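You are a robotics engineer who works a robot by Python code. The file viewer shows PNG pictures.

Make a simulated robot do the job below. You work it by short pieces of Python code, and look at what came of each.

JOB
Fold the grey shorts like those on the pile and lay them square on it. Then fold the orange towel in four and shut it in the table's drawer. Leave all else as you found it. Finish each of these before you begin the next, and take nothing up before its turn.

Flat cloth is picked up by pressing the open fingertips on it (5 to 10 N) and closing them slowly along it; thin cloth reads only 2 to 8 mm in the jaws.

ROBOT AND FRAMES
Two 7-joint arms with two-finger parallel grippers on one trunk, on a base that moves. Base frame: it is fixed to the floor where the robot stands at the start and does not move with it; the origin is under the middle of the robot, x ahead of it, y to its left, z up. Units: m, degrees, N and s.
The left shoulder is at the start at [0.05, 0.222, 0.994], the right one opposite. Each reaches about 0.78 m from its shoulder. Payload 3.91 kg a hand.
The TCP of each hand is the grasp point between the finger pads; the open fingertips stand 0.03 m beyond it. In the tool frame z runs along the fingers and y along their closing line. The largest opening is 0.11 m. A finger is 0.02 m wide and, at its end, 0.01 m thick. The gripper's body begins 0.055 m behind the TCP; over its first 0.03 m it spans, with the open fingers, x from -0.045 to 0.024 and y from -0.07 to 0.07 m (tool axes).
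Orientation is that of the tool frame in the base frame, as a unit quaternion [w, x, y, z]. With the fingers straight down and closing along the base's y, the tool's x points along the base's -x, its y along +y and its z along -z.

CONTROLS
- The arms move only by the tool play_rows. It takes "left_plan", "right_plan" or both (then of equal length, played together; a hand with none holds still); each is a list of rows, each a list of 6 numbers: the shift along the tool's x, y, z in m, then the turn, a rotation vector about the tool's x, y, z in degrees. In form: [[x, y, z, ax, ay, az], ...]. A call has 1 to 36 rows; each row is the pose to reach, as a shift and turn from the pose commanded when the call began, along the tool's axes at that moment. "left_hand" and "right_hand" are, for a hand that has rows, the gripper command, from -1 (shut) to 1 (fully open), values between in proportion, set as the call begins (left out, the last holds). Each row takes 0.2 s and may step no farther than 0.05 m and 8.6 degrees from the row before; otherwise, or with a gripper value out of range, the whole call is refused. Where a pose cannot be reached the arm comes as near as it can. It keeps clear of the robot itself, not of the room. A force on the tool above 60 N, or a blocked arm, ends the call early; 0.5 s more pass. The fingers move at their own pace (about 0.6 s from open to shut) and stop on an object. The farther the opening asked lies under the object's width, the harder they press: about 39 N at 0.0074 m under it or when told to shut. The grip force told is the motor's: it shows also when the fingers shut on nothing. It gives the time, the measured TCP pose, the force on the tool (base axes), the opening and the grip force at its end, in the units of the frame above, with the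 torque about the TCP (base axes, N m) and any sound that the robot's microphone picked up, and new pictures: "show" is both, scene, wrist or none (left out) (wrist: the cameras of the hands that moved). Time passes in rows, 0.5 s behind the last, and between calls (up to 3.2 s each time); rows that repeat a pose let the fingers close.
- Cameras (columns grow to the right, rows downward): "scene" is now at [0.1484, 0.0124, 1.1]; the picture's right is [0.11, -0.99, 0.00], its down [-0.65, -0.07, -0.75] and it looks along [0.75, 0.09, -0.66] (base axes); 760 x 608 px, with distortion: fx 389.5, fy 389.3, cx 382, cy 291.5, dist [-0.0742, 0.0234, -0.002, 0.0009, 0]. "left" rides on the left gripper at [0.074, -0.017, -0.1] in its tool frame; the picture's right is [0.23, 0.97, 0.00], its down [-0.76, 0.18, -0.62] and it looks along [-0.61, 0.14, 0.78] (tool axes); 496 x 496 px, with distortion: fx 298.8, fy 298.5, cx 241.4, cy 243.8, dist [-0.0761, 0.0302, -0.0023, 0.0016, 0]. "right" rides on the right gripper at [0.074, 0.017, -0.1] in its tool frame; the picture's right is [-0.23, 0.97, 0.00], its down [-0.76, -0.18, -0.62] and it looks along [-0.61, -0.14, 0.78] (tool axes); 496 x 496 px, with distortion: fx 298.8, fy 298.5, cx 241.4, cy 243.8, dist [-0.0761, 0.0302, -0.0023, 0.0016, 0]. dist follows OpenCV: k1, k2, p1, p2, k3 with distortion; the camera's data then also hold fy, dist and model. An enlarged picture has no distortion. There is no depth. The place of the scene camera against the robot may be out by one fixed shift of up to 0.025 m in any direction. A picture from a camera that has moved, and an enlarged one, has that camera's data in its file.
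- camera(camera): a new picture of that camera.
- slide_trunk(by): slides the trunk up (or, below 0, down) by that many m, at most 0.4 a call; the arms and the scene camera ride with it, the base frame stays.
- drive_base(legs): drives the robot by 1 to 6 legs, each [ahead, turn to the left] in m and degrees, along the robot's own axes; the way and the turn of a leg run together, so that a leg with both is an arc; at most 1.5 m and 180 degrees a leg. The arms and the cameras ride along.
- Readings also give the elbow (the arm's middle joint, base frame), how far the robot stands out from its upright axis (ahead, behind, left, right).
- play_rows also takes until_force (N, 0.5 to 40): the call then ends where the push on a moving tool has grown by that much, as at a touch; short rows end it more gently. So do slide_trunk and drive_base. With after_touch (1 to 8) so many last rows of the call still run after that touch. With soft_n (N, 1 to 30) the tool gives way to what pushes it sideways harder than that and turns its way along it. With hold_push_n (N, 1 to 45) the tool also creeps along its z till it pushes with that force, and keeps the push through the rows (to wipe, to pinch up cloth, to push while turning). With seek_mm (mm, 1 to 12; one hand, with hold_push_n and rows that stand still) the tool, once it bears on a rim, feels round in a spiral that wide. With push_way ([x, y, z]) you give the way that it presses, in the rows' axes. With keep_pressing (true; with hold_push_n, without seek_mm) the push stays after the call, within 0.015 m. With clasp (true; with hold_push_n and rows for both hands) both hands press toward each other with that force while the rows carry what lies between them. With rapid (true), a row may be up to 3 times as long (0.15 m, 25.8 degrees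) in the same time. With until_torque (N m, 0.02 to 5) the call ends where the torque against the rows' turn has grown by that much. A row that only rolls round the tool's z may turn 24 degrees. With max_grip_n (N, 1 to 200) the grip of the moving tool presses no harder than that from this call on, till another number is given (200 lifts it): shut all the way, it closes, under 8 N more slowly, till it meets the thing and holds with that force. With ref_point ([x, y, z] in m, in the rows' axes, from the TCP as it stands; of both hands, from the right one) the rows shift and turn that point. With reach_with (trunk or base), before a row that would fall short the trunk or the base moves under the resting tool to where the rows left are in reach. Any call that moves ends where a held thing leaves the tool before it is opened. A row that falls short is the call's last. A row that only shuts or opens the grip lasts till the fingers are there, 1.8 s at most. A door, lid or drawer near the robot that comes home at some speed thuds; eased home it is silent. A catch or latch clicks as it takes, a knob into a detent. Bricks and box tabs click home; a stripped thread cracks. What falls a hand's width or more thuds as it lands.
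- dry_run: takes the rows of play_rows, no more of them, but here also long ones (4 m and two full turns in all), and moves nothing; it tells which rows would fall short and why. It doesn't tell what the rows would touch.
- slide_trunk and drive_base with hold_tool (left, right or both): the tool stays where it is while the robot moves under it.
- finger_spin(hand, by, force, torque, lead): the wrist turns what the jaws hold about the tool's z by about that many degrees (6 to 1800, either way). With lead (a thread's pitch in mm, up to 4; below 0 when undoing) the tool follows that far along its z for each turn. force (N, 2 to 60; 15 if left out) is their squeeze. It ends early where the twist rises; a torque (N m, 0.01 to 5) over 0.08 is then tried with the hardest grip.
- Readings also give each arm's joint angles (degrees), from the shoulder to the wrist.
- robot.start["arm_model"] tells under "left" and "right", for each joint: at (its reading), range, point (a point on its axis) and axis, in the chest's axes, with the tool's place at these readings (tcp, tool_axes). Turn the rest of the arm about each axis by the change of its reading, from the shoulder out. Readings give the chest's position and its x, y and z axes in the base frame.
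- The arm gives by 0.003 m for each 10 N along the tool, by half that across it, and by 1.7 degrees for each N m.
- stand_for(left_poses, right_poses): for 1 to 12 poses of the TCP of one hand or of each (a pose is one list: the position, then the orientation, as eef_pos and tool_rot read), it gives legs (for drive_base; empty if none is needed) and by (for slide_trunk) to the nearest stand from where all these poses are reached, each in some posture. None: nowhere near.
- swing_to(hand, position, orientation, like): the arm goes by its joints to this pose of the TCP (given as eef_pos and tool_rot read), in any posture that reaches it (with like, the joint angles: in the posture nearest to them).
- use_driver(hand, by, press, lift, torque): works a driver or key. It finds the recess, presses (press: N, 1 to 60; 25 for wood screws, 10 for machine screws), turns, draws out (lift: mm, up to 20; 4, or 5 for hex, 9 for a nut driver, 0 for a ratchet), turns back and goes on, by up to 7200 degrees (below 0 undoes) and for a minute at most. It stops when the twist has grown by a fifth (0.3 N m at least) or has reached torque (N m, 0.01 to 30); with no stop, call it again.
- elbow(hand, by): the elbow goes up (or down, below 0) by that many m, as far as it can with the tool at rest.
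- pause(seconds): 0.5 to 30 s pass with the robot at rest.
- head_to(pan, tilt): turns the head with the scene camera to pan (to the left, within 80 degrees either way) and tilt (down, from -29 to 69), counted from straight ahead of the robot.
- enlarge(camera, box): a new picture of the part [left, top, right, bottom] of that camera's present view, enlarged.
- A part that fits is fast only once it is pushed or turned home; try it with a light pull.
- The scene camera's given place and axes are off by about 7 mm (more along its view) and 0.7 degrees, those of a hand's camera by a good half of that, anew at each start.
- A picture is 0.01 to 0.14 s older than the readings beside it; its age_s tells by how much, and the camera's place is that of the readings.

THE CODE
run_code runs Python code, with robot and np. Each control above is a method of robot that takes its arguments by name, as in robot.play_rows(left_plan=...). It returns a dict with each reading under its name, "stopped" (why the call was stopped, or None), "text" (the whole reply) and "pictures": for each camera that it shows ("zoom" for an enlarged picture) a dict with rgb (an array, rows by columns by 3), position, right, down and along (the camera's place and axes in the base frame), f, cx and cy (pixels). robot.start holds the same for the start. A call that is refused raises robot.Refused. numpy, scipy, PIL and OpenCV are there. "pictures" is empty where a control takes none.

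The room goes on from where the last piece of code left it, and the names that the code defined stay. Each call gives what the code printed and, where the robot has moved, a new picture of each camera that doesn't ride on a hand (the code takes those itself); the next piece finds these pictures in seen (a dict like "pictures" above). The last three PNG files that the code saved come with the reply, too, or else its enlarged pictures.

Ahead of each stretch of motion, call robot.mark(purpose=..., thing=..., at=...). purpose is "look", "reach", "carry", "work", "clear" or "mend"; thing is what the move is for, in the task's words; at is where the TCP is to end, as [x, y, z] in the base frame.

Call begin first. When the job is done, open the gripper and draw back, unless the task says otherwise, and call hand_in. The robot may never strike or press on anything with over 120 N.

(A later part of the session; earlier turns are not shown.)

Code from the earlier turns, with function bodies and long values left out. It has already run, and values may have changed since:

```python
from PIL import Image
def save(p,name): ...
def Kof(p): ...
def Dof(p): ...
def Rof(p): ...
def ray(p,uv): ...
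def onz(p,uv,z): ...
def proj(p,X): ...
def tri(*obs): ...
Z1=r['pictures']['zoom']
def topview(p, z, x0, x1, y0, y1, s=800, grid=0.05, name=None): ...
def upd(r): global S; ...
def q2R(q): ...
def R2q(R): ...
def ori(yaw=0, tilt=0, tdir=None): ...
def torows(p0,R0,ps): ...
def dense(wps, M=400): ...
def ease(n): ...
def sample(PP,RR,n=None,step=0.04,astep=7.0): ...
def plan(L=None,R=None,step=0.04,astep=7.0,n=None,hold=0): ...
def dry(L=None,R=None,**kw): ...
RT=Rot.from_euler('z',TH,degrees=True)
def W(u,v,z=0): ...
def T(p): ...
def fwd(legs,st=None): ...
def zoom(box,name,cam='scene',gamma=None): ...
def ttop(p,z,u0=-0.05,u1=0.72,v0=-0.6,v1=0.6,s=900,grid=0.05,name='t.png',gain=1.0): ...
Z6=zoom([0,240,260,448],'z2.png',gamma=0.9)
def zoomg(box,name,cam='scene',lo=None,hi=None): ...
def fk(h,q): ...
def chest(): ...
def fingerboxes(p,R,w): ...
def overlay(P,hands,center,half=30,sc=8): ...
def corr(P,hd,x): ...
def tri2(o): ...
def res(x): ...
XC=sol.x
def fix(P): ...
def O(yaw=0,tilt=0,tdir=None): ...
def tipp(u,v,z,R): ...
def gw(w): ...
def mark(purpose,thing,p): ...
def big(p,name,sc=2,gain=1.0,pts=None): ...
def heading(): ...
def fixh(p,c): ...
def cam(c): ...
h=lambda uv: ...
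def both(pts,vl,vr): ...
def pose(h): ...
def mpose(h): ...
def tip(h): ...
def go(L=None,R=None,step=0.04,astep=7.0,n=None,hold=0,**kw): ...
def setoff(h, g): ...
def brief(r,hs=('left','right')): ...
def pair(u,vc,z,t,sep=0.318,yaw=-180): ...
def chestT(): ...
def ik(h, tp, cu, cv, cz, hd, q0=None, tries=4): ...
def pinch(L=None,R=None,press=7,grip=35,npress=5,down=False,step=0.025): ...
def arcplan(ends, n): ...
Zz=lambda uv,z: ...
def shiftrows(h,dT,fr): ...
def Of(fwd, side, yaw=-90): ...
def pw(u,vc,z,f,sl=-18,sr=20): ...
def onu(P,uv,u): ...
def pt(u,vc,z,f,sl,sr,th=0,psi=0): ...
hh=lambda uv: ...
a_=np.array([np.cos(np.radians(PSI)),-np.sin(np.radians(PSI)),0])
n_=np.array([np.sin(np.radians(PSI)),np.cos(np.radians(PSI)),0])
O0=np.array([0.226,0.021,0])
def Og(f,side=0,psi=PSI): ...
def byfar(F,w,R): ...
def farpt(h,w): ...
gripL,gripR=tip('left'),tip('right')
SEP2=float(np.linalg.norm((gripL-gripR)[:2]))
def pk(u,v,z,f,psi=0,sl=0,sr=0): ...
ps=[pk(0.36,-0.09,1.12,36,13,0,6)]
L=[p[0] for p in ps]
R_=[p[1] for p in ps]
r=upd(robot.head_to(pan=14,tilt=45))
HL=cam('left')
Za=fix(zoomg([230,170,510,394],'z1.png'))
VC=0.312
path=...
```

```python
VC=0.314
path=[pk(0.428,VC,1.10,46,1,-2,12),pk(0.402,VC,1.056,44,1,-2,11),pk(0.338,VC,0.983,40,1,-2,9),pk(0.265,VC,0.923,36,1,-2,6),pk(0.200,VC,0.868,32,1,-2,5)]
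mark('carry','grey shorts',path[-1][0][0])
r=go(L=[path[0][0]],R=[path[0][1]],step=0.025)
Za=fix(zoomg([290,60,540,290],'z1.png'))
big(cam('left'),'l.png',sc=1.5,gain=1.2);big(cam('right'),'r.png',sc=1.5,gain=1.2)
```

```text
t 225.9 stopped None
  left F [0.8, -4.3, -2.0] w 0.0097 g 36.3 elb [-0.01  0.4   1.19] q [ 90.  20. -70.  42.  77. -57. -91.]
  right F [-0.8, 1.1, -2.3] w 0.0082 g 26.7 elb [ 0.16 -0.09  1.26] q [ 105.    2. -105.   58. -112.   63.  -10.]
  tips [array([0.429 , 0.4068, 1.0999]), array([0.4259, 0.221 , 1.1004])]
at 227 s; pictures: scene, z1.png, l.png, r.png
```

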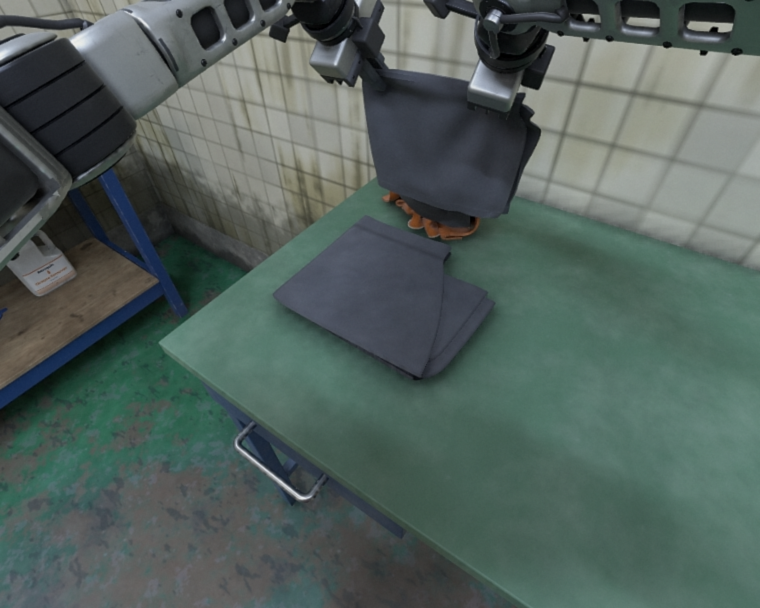

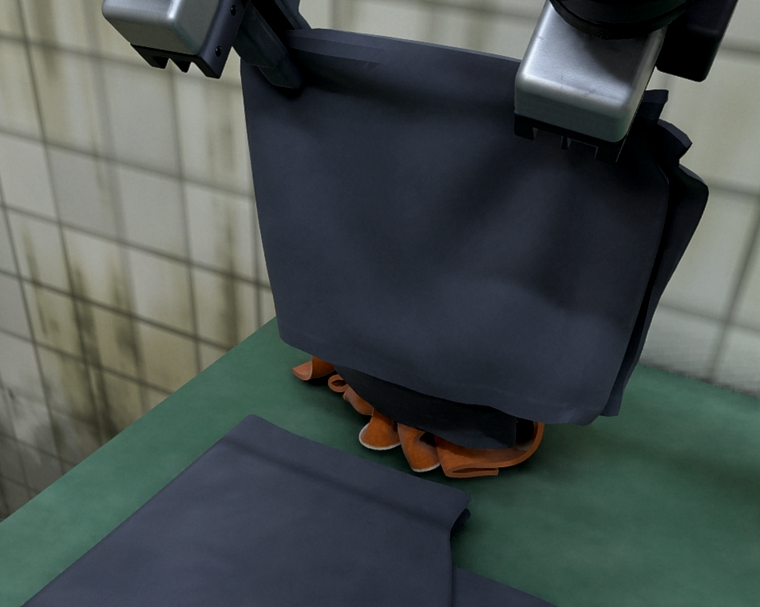

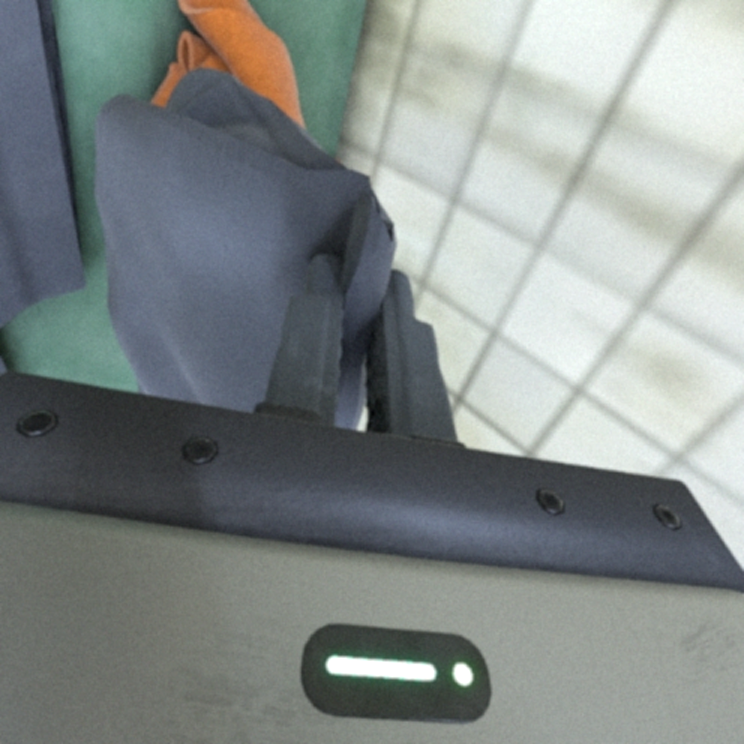

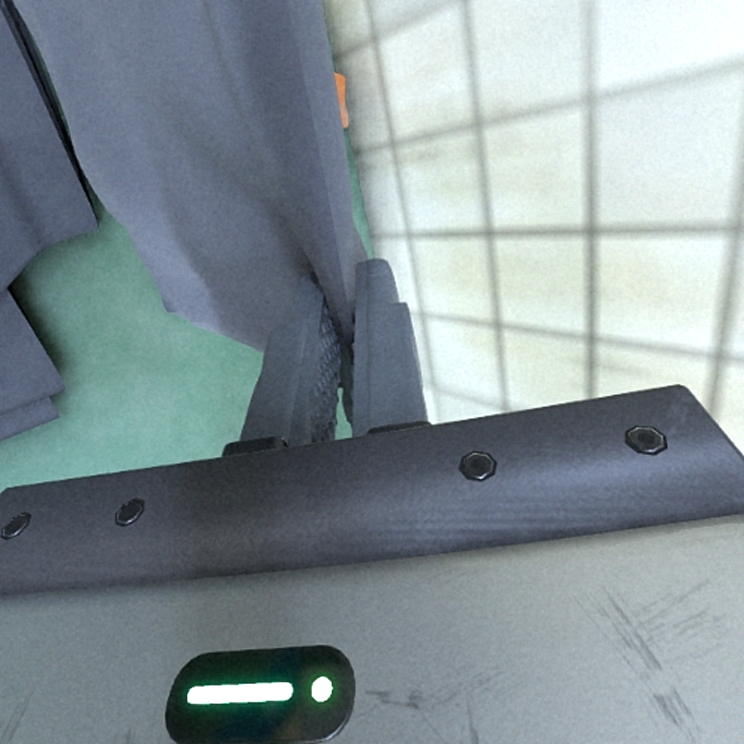

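```python
HL=cam('left');HR=cam('right');Za=fix(zoomg([290,60,540,290],'z1.png'))
print('hemL',[T(tri2([(HL,hh((108,100))),(Za,(282,342))])[0])],'hemR',T(tri2([(HR,hh((165,308))),(Za,(598,420))])[0]))
for z in(0.865,0.88): print(z,T(onz(Za,[(345,385),(450,445),(515,447)],z)),T(onz(HL,hh((205,68)),z)))
big(HL,'l.png',sc=1.5)
```

```text
hemL [array([0.4258, 0.4155, 0.915 ])] hemR [0.419  0.1928 0.9276]
0.865 [[0.469  0.387  0.865 ]
 [0.4397 0.2836 0.865 ]
 [0.4612 0.2431 0.865 ]] [0.5103 0.4225 0.865 ]
0.88 [[0.4482 0.3754 0.88  ]
 [0.42   0.2757 0.88  ]
 [0.4408 0.2367 0.88  ]] [0.5016 0.4255 0.88  ]
at 227 s; pictures: z1.png, l.png
```

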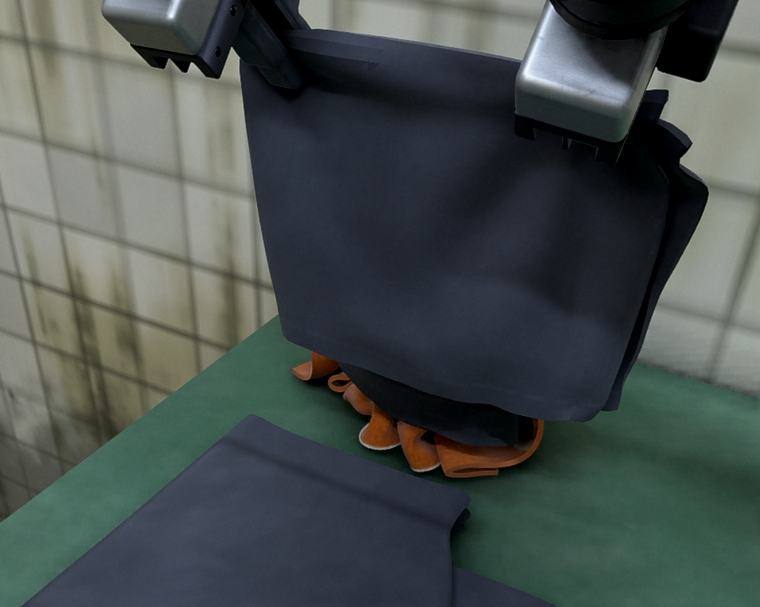

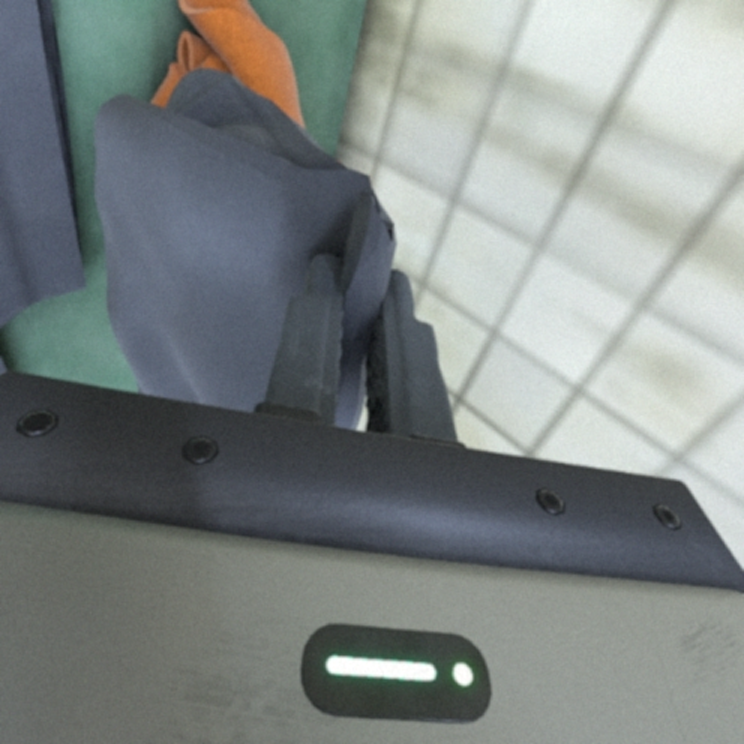

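```python
path=[pk(0.395,VC,1.092,44,1,-2,11),pk(0.373,VC,1.06,43,1,-2,10),pk(0.343,VC,1.018,41,1,-2,9),pk(0.275,VC,0.948,37,1,-2,7),pk(0.203,VC,0.872,32,1,-2,5)]
mark('carry','grey shorts',path[-1][0][0])
r=go(L=[p[0] for p in path],R=[p[1] for p in path],step=0.02)
P16=cam('scene');Za=fix(zoomg([230,170,530,410],'z1.png'))
HL=cam('left');HR=cam('right');big(HL,'l.png',sc=1.5,gain=1.2);big(HR,'r.png',sc=1.5,gain=1.2)
```

```text
t 230.9 stopped None
  left F [2.9, -1.0, 1.4] w 0.0097 g 36.9 elb [-0.18  0.51  1.12] q [ 64.  58. -81.  99.  62. -49. -63.]
  right F [2.0, 2.3, 1.2] w 0.0082 g 26.4 elb [ 0.15 -0.05  1.18] q [  90.   -6. -116.   85. -121.   74.   31.]
  tips [array([0.2049, 0.4072, 0.8724]), array([0.2014, 0.2202, 0.8721])]
at 232 s; pictures: scene, z1.png, l.png, r.png
```

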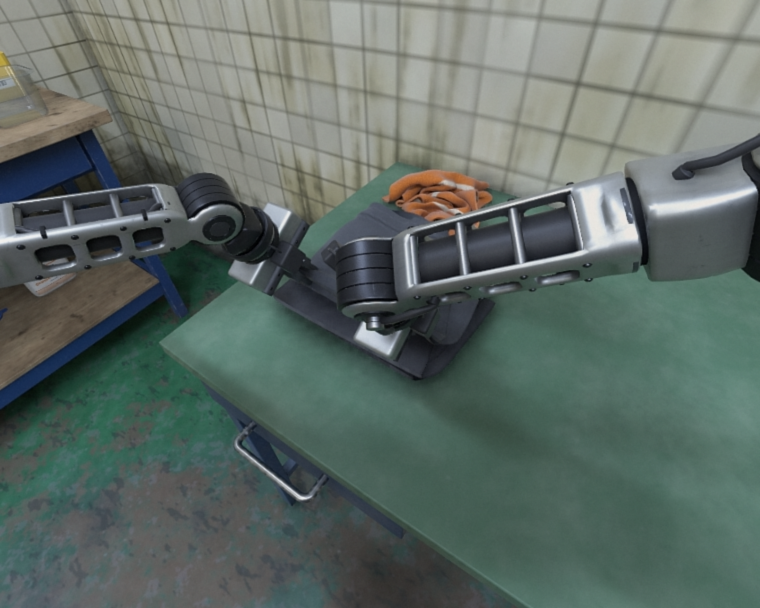

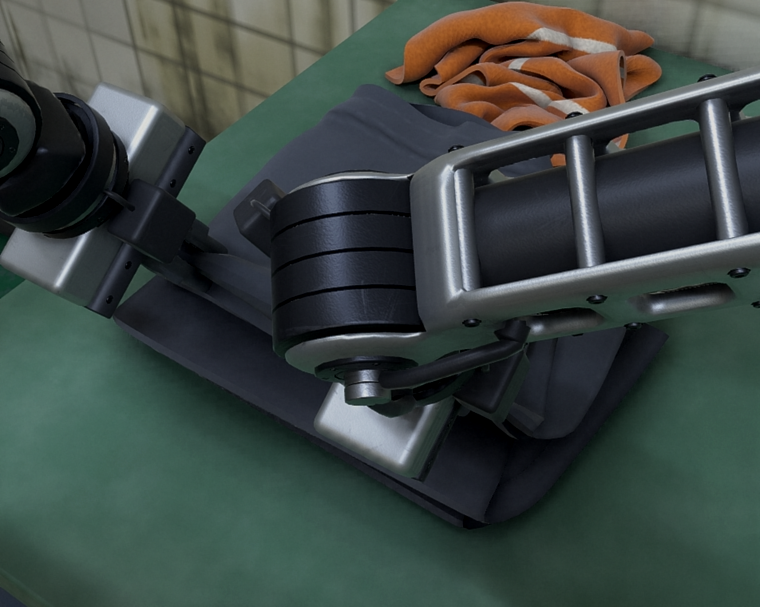

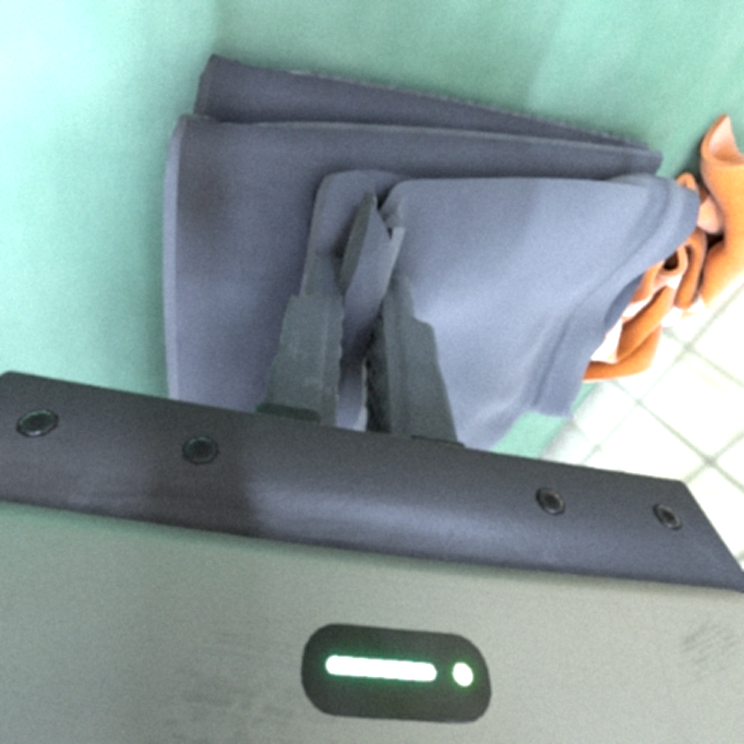

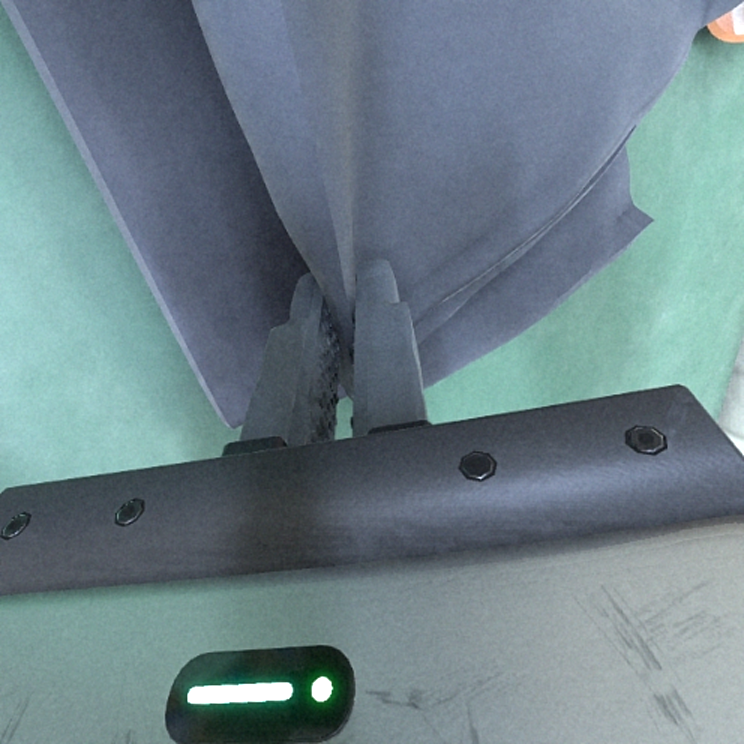

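```python
print('pile',T(onz(HL,hh([(180,118),(660,155),(168,390)]),0.843)))
print('packet',T(onz(HL,hh([(322,178),(500,178),(620,180),(697,195),(570,413)]),0.856)))
print('scene waistL',T(onz(Za,(362,85),0.858)),'pile',T(onz(Za,(114,318),0.846)))
print('R pile',T(onz(HR,hh([(5,10),(232,425)]),0.843)),'leg',T(onz(HR,hh([(653,220),(428,385)]),0.848)))
print(T(tri2([(HL,hh((697,197))),(Za,(368,85))])[0]))
```

```text
pile [[0.1575 0.4502 0.843 ]
 [0.4213 0.4515 0.843 ]
 [0.1487 0.3507 0.843 ]]
packet [[0.1955 0.4393 0.856 ]
 [0.2753 0.4403 0.856 ]
 [0.3665 0.4413 0.856 ]
 [0.4724 0.4335 0.856 ]
 [0.5361 0.1968 0.856 ]]
scene waistL [0.4526 0.4472 0.858 ] pile [0.1571 0.4446 0.846 ]
R pile [[0.1461 0.3133 0.843 ]
 [0.148  0.1764 0.843 ]] leg [[0.4166 0.1653 0.848 ]
 [0.2376 0.1457 0.848 ]]
[0.4455 0.4366 0.8656]
at 232 s; pictures: none, as the robot has not moved
```

```python
e=pk(0.183,VC+0.003,0.861,30,1,-2,5)
mark('carry','grey shorts',e[0][0])
r=go(L=[e[0]],R=[e[1]],n=3)
HL=cam('left');print('packet',T(onz(HL,hh([(697,195)]),0.865)))
big(HL,'l.png',sc=1.5,gain=1.2)
mark('clear','grey shorts',W(0.08,0.5,1.0))
e=pk(0.172,VC+0.003,0.872,30,1,-2,5)
r=go(L=[e[0]],R=[e[1]],n=3,left_hand=gw(0.055),right_hand=gw(0.055))
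e=pk(0.15,VC+0.003,0.93,28,1,-2,5)
L=[e[0],tipp(0.10,0.55,1.0,Og(18,0,1))];R_=[e[1],tipp(0.16,-0.12,1.0,Og(12,5,1))]
d=dry(L=L,R=R_)
if 'every row' in d['text']:
    r=go(L=L,R=R_)
    P16=cam('scene');Za=fix(zoomg([240,170,530,402],'z1.png')); ttop(P16,0.858,u0=0.05,u1=0.55,v0=0.05,v1=0.55,s=1500,gain=1.5,name='t.png',grid=0.025)
```

```text
t 232.9 stopped None
  left F [6.0, -2.7, 6.0] w 0.0097 g 36.0 elb [-0.19  0.51  1.12] q [ 63.  60. -82. 101.  62. -49. -62.]
  right F [5.0, 0.1, 7.0] w 0.009 g 29.2 elb [ 0.15 -0.04  1.18] q [  89.   -8. -116.   85. -121.   75.   33.]
  tips [array([0.1861, 0.4104, 0.8644]), array([0.1837, 0.2227, 0.8645])]
packet [0.3871 0.4481 0.865 ]
t 234.1 stopped None
  left F [0.9, -1.2, -1.1] w 0.055 g 0.1 elb [-0.2   0.52  1.12] q [ 64.  62. -82. 104.  63. -52. -63.]
  right F [0.4, 1.6, -1.5] w 0.0554 g 0.0 elb [ 0.15 -0.04  1.18] q [  90.   -7. -114.   88. -119.   76.   33.]
  tips [array([0.1733, 0.4105, 0.8718]), array([0.1698, 0.2229, 0.8728])]
every row is in reach
t 237.1 stopped None
  left F [1.0, -0.8, 1.7] w 0.055 g 0.1 elb [-0.25  0.53  1.18] q [ 80.  75. -74.  93.  89. -78. -92.]
  right F [-0.2, 3.1, -0.1] w 0.0554 g 0.2 elb [ 0.07 -0.43  1.22] q [ 107.   74. -102.  142.  -95.   83.   -3.]
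  tips [array([0.1002, 0.55  , 0.9999]), array([ 0.1594, -0.1203,  0.9991])]
at 237 s; pictures: scene, l.png, z1.png, t.png
```

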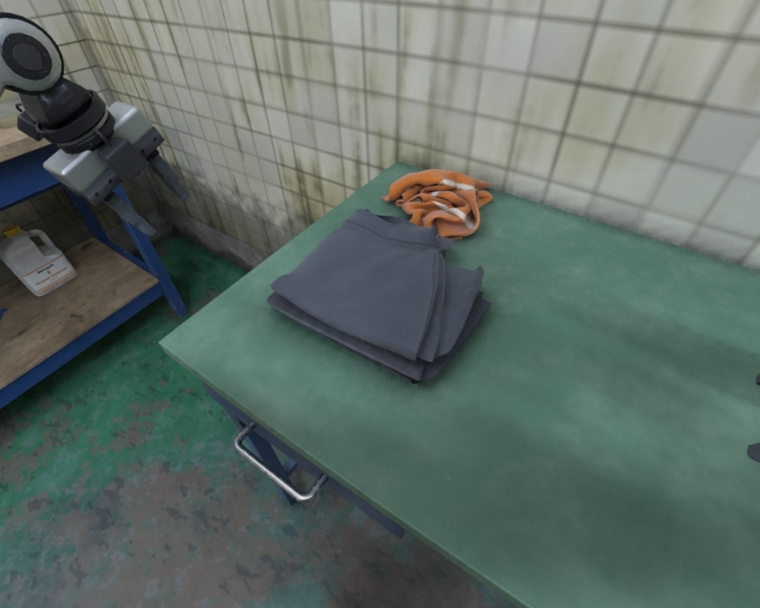

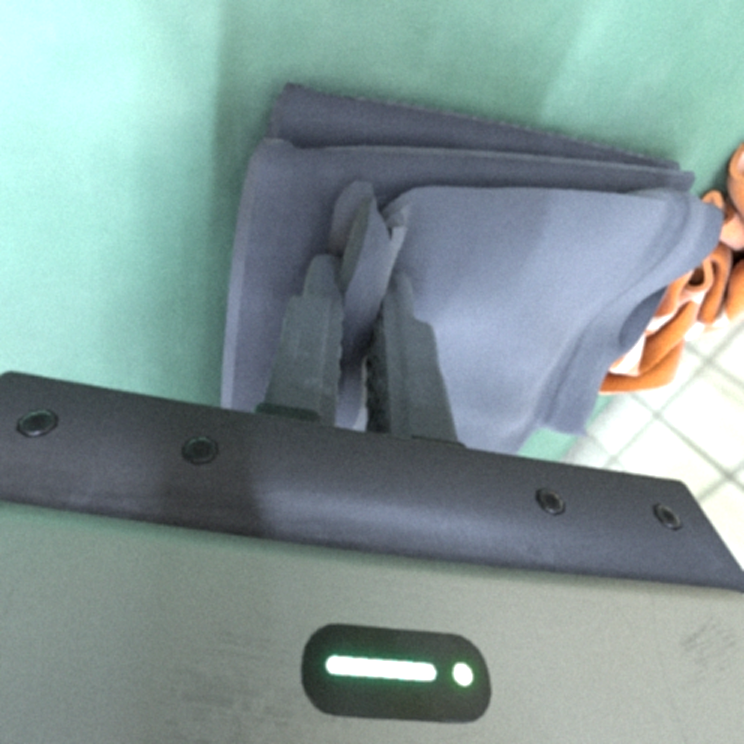

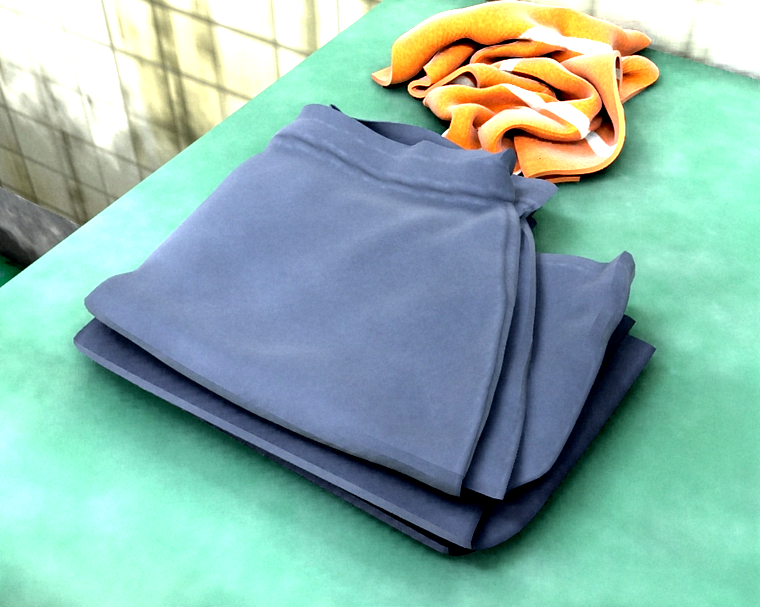

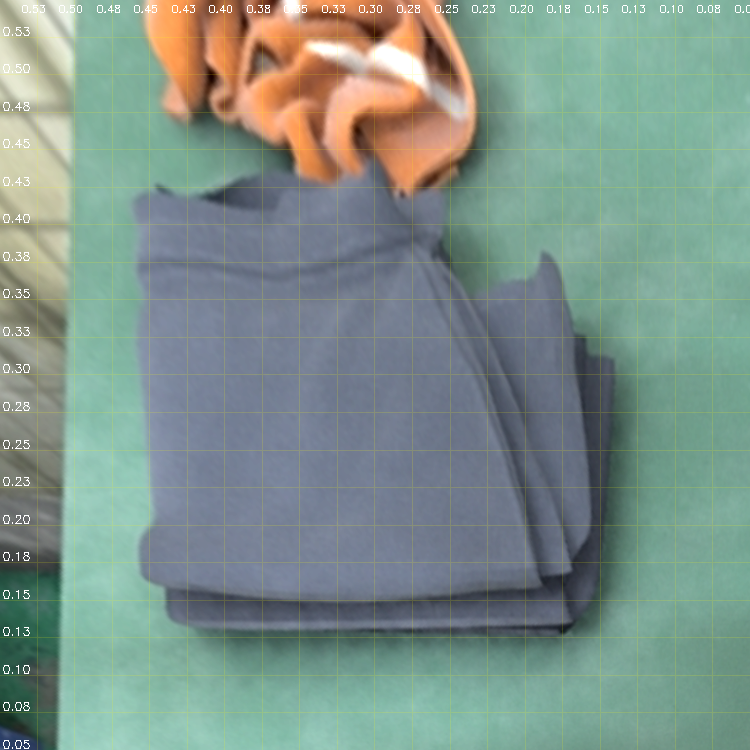

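```python
Zt=fix(zoom([375,155,505,250],'z1.png'))
Image.fromarray(np.asarray(Z6['rgb']).astype(np.uint8)).save('z2.png')
Image.fromarray(np.asarray(Z1['rgb']).astype(np.uint8)[60:300,170:540]).resize((1110,720),Image.BICUBIC).save('z3.png')
```

```text
at 237 s; pictures: z1.png, z2.png, z3.png
```

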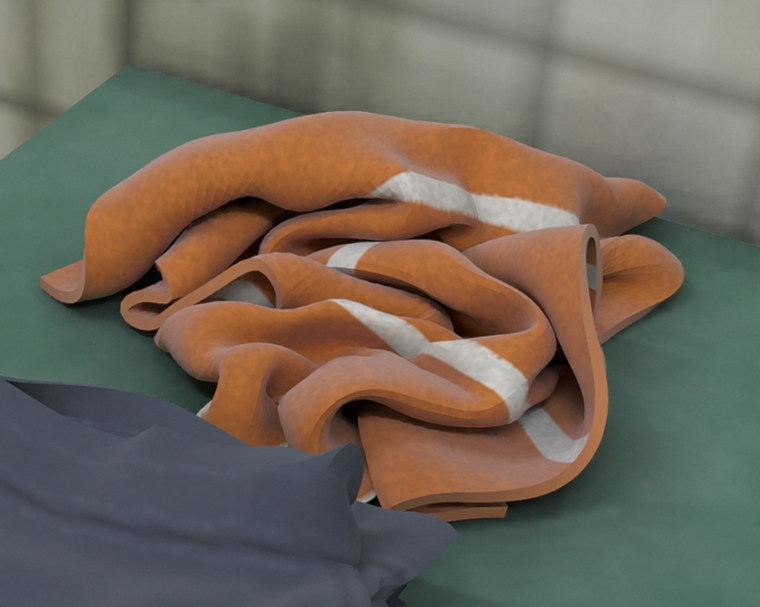

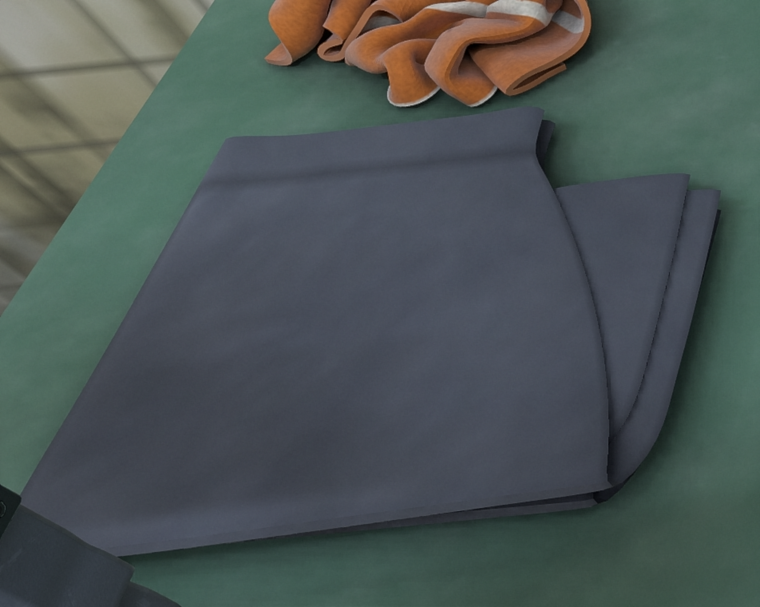

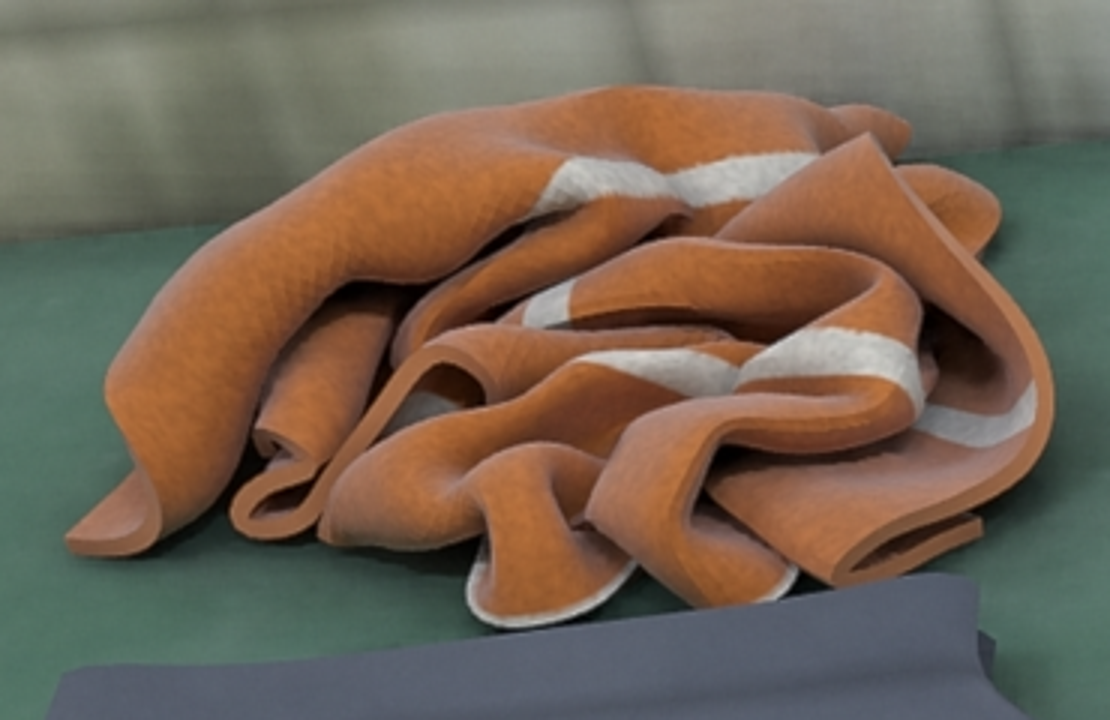

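```python
X,e=tri2([(Zt,(41,283)),(fix_(Z6) if False else corr(Z6,-8.82,XC),(264,58))]); print(T(X),e, T(onz(Zt,[(41,283),(75,300)],0.823)))
mark('reach','orange towel',W(0.47,0.44,0.87))
r=upd(robot.drive_base(legs=[[0,-39]])); brief(r); print(chestT(),tip('left'),tip('right'))
r=upd(robot.head_to(pan=22,tilt=45))
c0,hd=chestT()
for cz in(c0[2],1.14):
  for t in(25,30,35):
    e,q,pts=ik('left',tipp(0.495,0.45,0.828,O(-160,t,20)),c0[0],c0[1],cz,hd); print(cz,t,round(e,1),np.round(q))
```

```text
[0.462  0.4302 0.868 ] [-0.0183 -0.3316  0.2409  0.3025] [[0.523  0.4692 0.823 ]
 [0.5194 0.4518 0.823 ]]
t 239.4 stopped None
  left F [0.7, -1.1, 1.5] w 0.055 g 0.1 elb [0.08 0.43 1.18] q [ 80.  75. -74.  93.  89. -78. -92.]
  right F [0.3, 2.5, -1.7] w 0.0554 g 0.1 elb [-0.26 -0.52  1.22] q [ 107.   74. -102.  142.  -95.   83.   -3.]
(array([-0.2287,  0.0038,  1.1896]), np.float64(-20.187100719083084)) [0.3712 0.2214 0.9992] [-0.0042 -0.3366  0.9994]
1.1896 25 0.0 [  65.   52.  -77.   22.   86.  -49. -170.]
1.1896 30 0.0 [  63.   59.  -81.   36.   82.  -42. -157.]
1.1896 35 0.0 [  62.   63.  -85.   45.   75.  -35. -147.]
1.14 25 0.0 [  70.   60.  -80.   35.   83.  -54. -162.]
1.14 30 0.0 [  69.   65.  -82.   45.   78.  -48. -154.]
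1.14 35 0.0 [  67.   68.  -84.   53.   72.  -42. -145.]
at 240 s; pictures: scene
```

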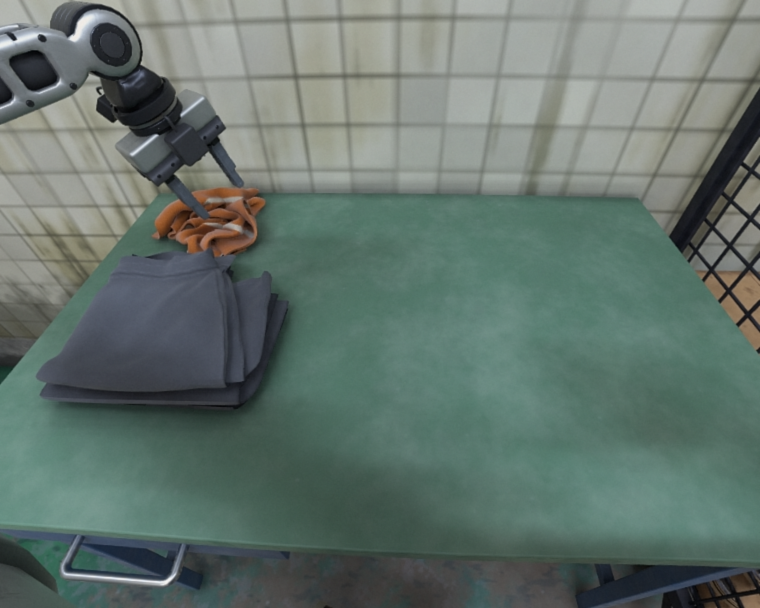

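```python
RL=O(-156,40,24); gL=tipp(0.528,0.455,0.831,RL); hL=(gL[0]-RL.apply([0,0,0.03])+[0,0,0.065],RL)
d=dry(L=[hL,gL])
if 'every row' in d['text']:
    mark('reach','orange towel',hL[0])
    r=go(L=[tipp(0.45,0.37,0.98,O(-130,33,15)),hL],left_hand=gw(0.06),astep=8)
    HL=cam('left'); big(HL,'l.png',pts=fingerboxes(*gL,0.06))
```

```text
every row is in reach
t 242.9 stopped None
  left F [-2.4, -1.2, 2.0] w 0.0601 g 0.0 elb [0.1  0.41 1.15] q [  72.   69.  -84.   57.   62.  -46. -134.]
  tips [array([0.5106, 0.4475, 0.9189])]
at 243 s; pictures: scene, l.png
```

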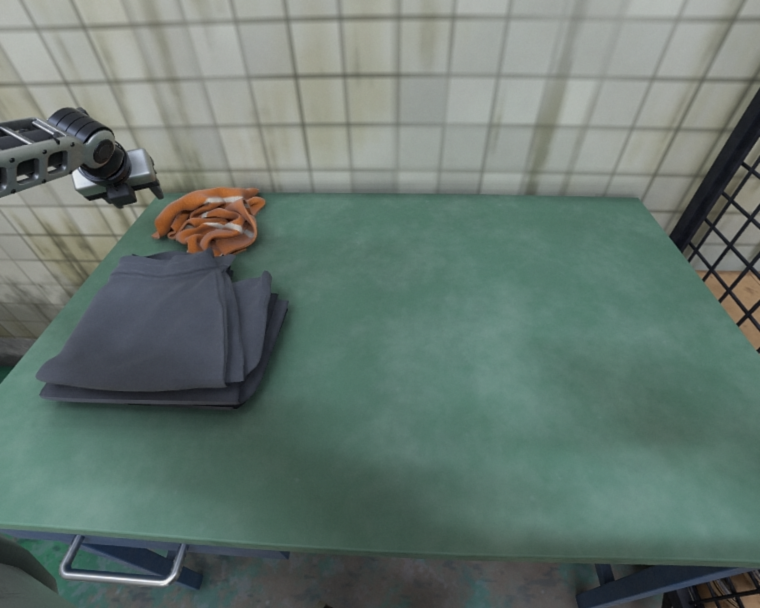

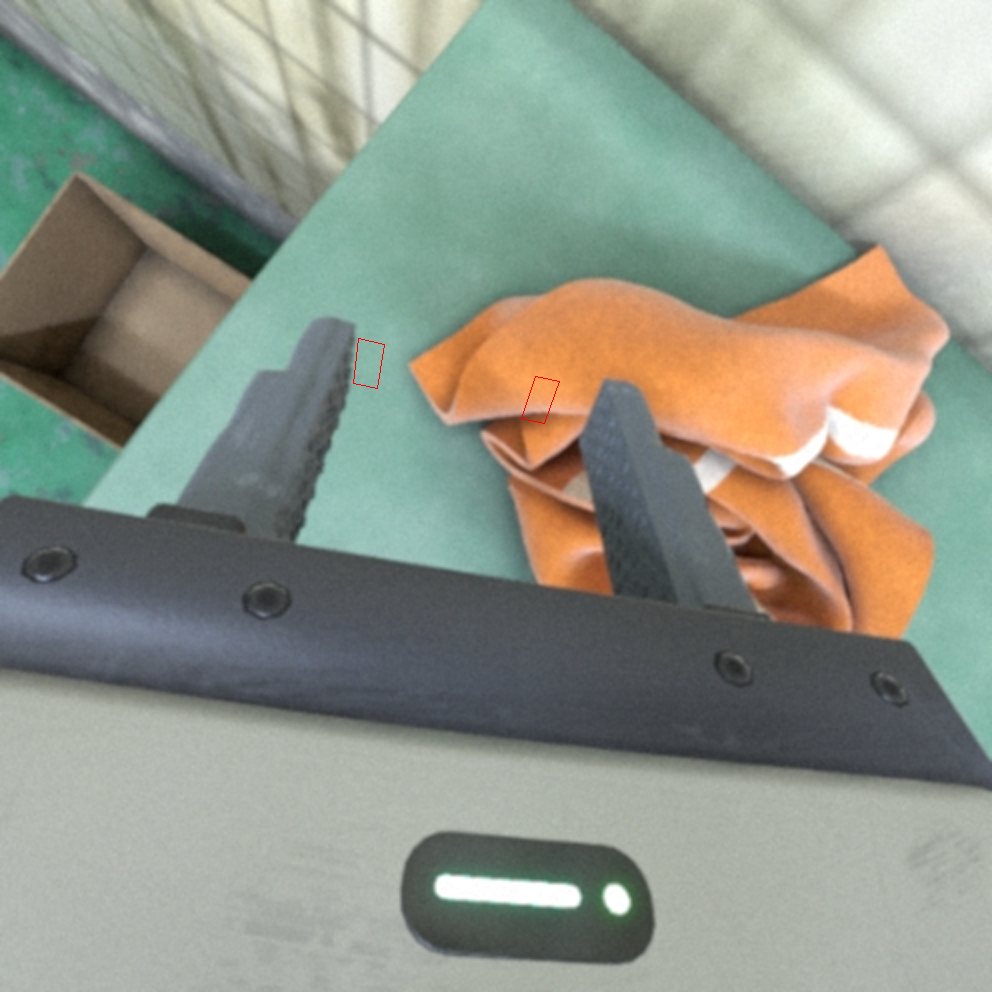

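```python
c=T(onz(HL,h((410,364)),0.824)); print(c,T(onz(HL,h((447,422)),0.824)),T(onz(HL,h((500,302)),0.824)),T(onz(HL,h((485,435)),0.826)),T(onz(HL,h((880,245)),0.824)))
print(T(tri2([(HL,h((410,364))),(Zt,(41,277))])[0]))
yv=RT.inv().apply(RL.apply([0,1,0])); print(yv)
cen=c+0.014*yv+np.array([0.009,0.004,0]); cen[2]=0.833; gL=tipp(*cen,RL); print(cen)
big(HL,'l0.png',pts=fingerboxes(*gL,0.046))
```

```text
[0.5248 0.4744 0.824 ] [0.514  0.4486 0.824 ] [0.5682 0.4591 0.824 ] [0.5183 0.4329 0.826 ] [0.7026 0.3295 0.824 ]
[0.5259 0.4731 0.8228]
[ 0.4067 -0.9135  0.    ]
[0.5395 0.4656 0.833 ]
at 243 s; pictures: l0.png
```

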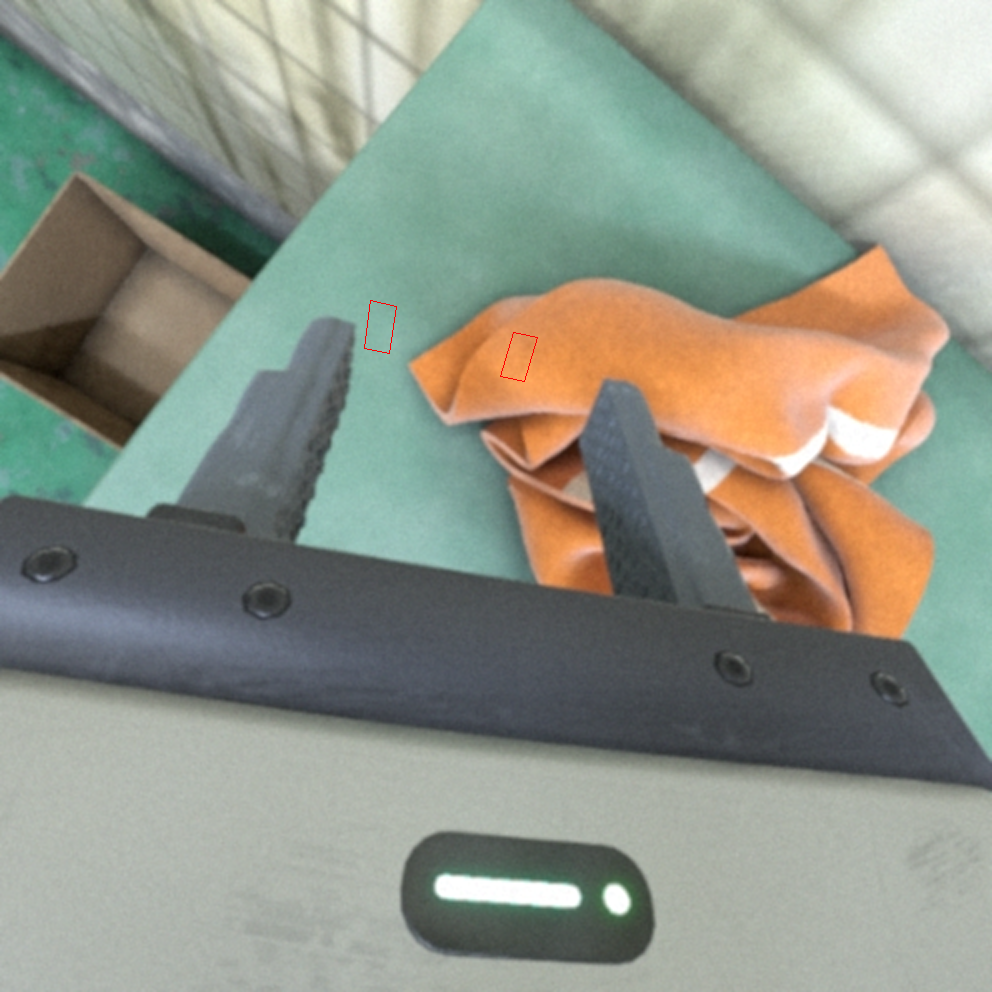

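```python
cen=c+0.007*yv+np.array([0.008,0.003,0]); cen[2]=0.835; gL=tipp(*cen,RL)
mark('reach','orange towel',gL[0])
r=go(L=[tipp(*(cen-0.012*yv+[0,0,0.03]),RL)],left_hand=gw(0.046),step=0.03)
pinch(L=[gL],down=True,grip=200)
big(cam('left'),'l.png',sc=1.5)
```

```text
t 244.0 stopped None
  left F [-0.8, -2.3, 1.7] w 0.046 g 0.0 elb [0.13 0.36 1.12] q [  65.   56.  -80.   29.   77.  -35. -155.]
  tips [array([0.5311, 0.4807, 0.8647])]
t 245.1 stopped None
  left F [-0.1, 0.9, 2.6] w 0.046 g 0.0 elb [0.15 0.32 1.1 ] q [  64.   46.  -75.   12.   83.  -32. -167.]
  tips [array([0.5353, 0.4712, 0.8349])]
t 246.2 stopped None
  left F [-0.1, -0.9, 5.0] w 0.046 g 0.0 elb [0.15 0.31 1.09] q [  63.   45.  -75.   10.   84.  -32. -169.]
  >> left hand out of reach, approached as far as the arm can: row 5 (row 5: the arm is stretched; short by 0.0 m and 0.0 degrees)
[array([0.5344, 0.471 , 0.8319])]
t 248.0 stopped None
  left F [-2.3, -1.0, 6.7] w 0.0023 g 39.4 elb [0.15 0.31 1.09] q [  63.   45.  -75.   10.   83.  -31. -168.]
[array([0.5341, 0.4708, 0.8311])]
at 248 s; pictures: scene, l.png
```

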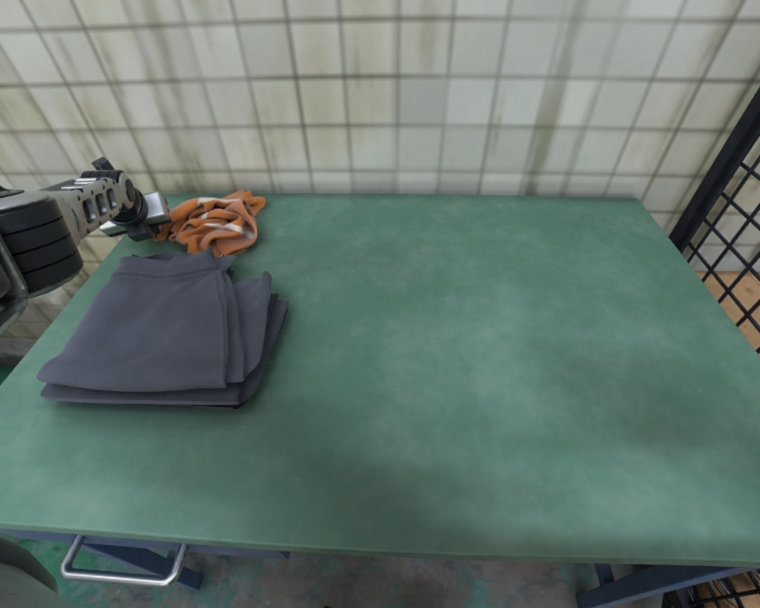

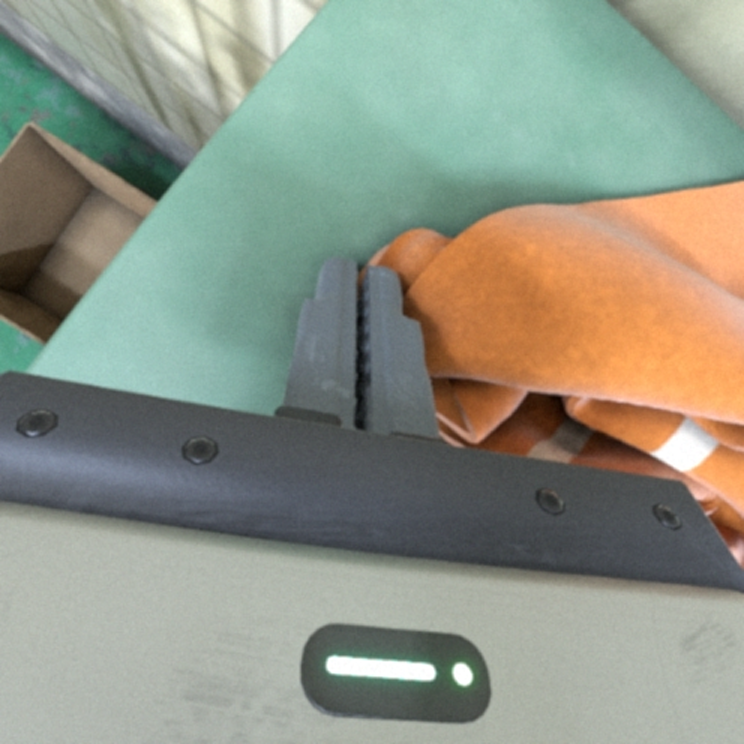

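```python
L=[tipp(0.532,0.465,0.88,O(-156,42,22)),tipp(0.53,0.38,0.99,O(-160,48,15))]
mark('carry','orange towel',L[-1][0])
r=go(L=L,step=0.025)
big(cam('left'),'l.png',sc=1.5); Za=fix(zoom([110,70,330,270],'z1.png'))
```

```text
t 250.4 stopped None
  left F [-0.1, 0.4, 0.4] w 0.0023 g 39.4 elb [0.09 0.41 1.16] q [  74.   71.  -78.   71.   52.  -49. -126.]
  tips [array([0.5295, 0.38  , 0.9912])]
at 251 s; pictures: scene, l.png, z1.png
```

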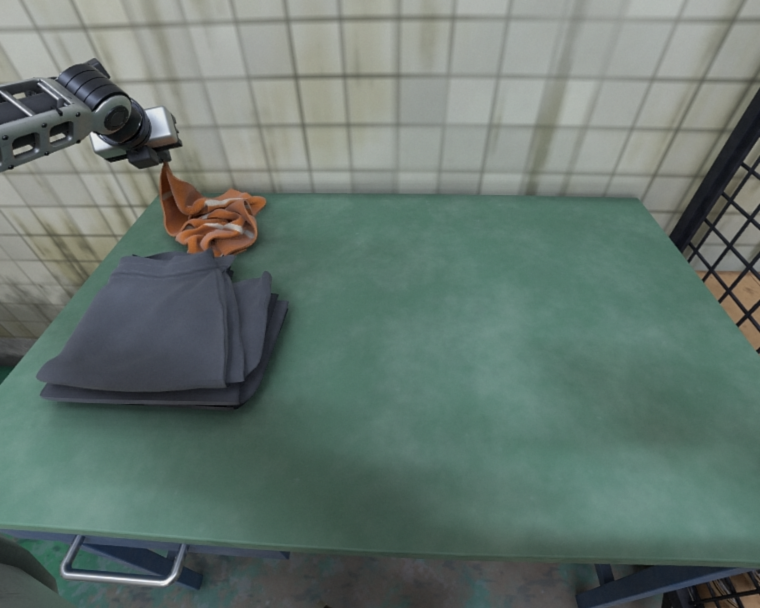

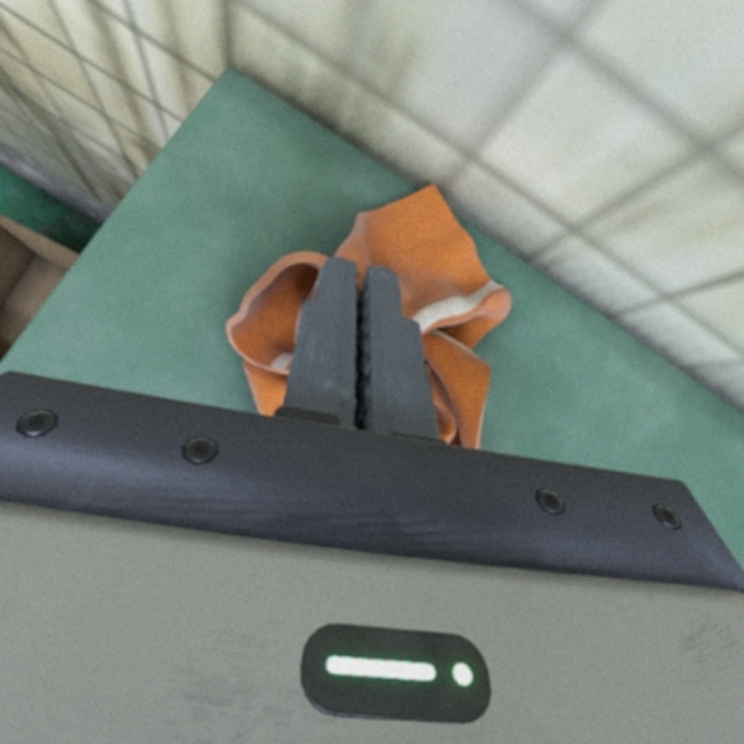

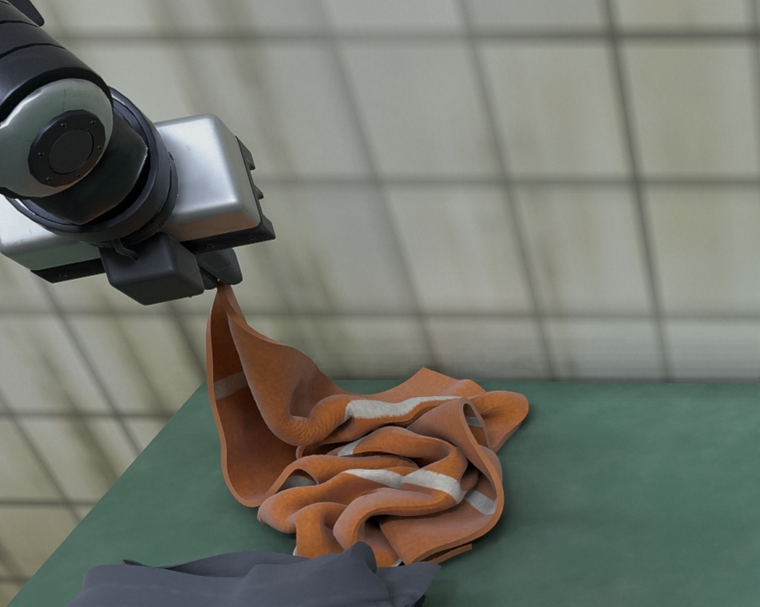

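```python
L=[tipp(0.565,0.2,1.08,O(-178,52,0)),tipp(0.55,0.0,1.13,O(-195,52,-15)),tipp(0.48,-0.17,1.17,O(-208,50,-28))]
d=dry(L=L,step=0.03)
if 'every row' in d['text']:
    mark('carry','orange towel',L[-1][0])
    r=go(L=L,step=0.03)
    big(cam('left'),'l.png',sc=1.5); Za=fix(zoom([180,0,540,288],'z1.png'))
```

```text
every row is in reach
t 255.3 stopped None
  left F [-0.1, 0.8, 0.6] w 0.0023 g 38.9 elb [0.19 0.14 1.23] q [  97.   14.  -75.   55.   58.  -65. -144.]
  tips [array([ 0.4816, -0.1699,  1.171 ])]
at 256 s; pictures: scene, l.png, z1.png
```

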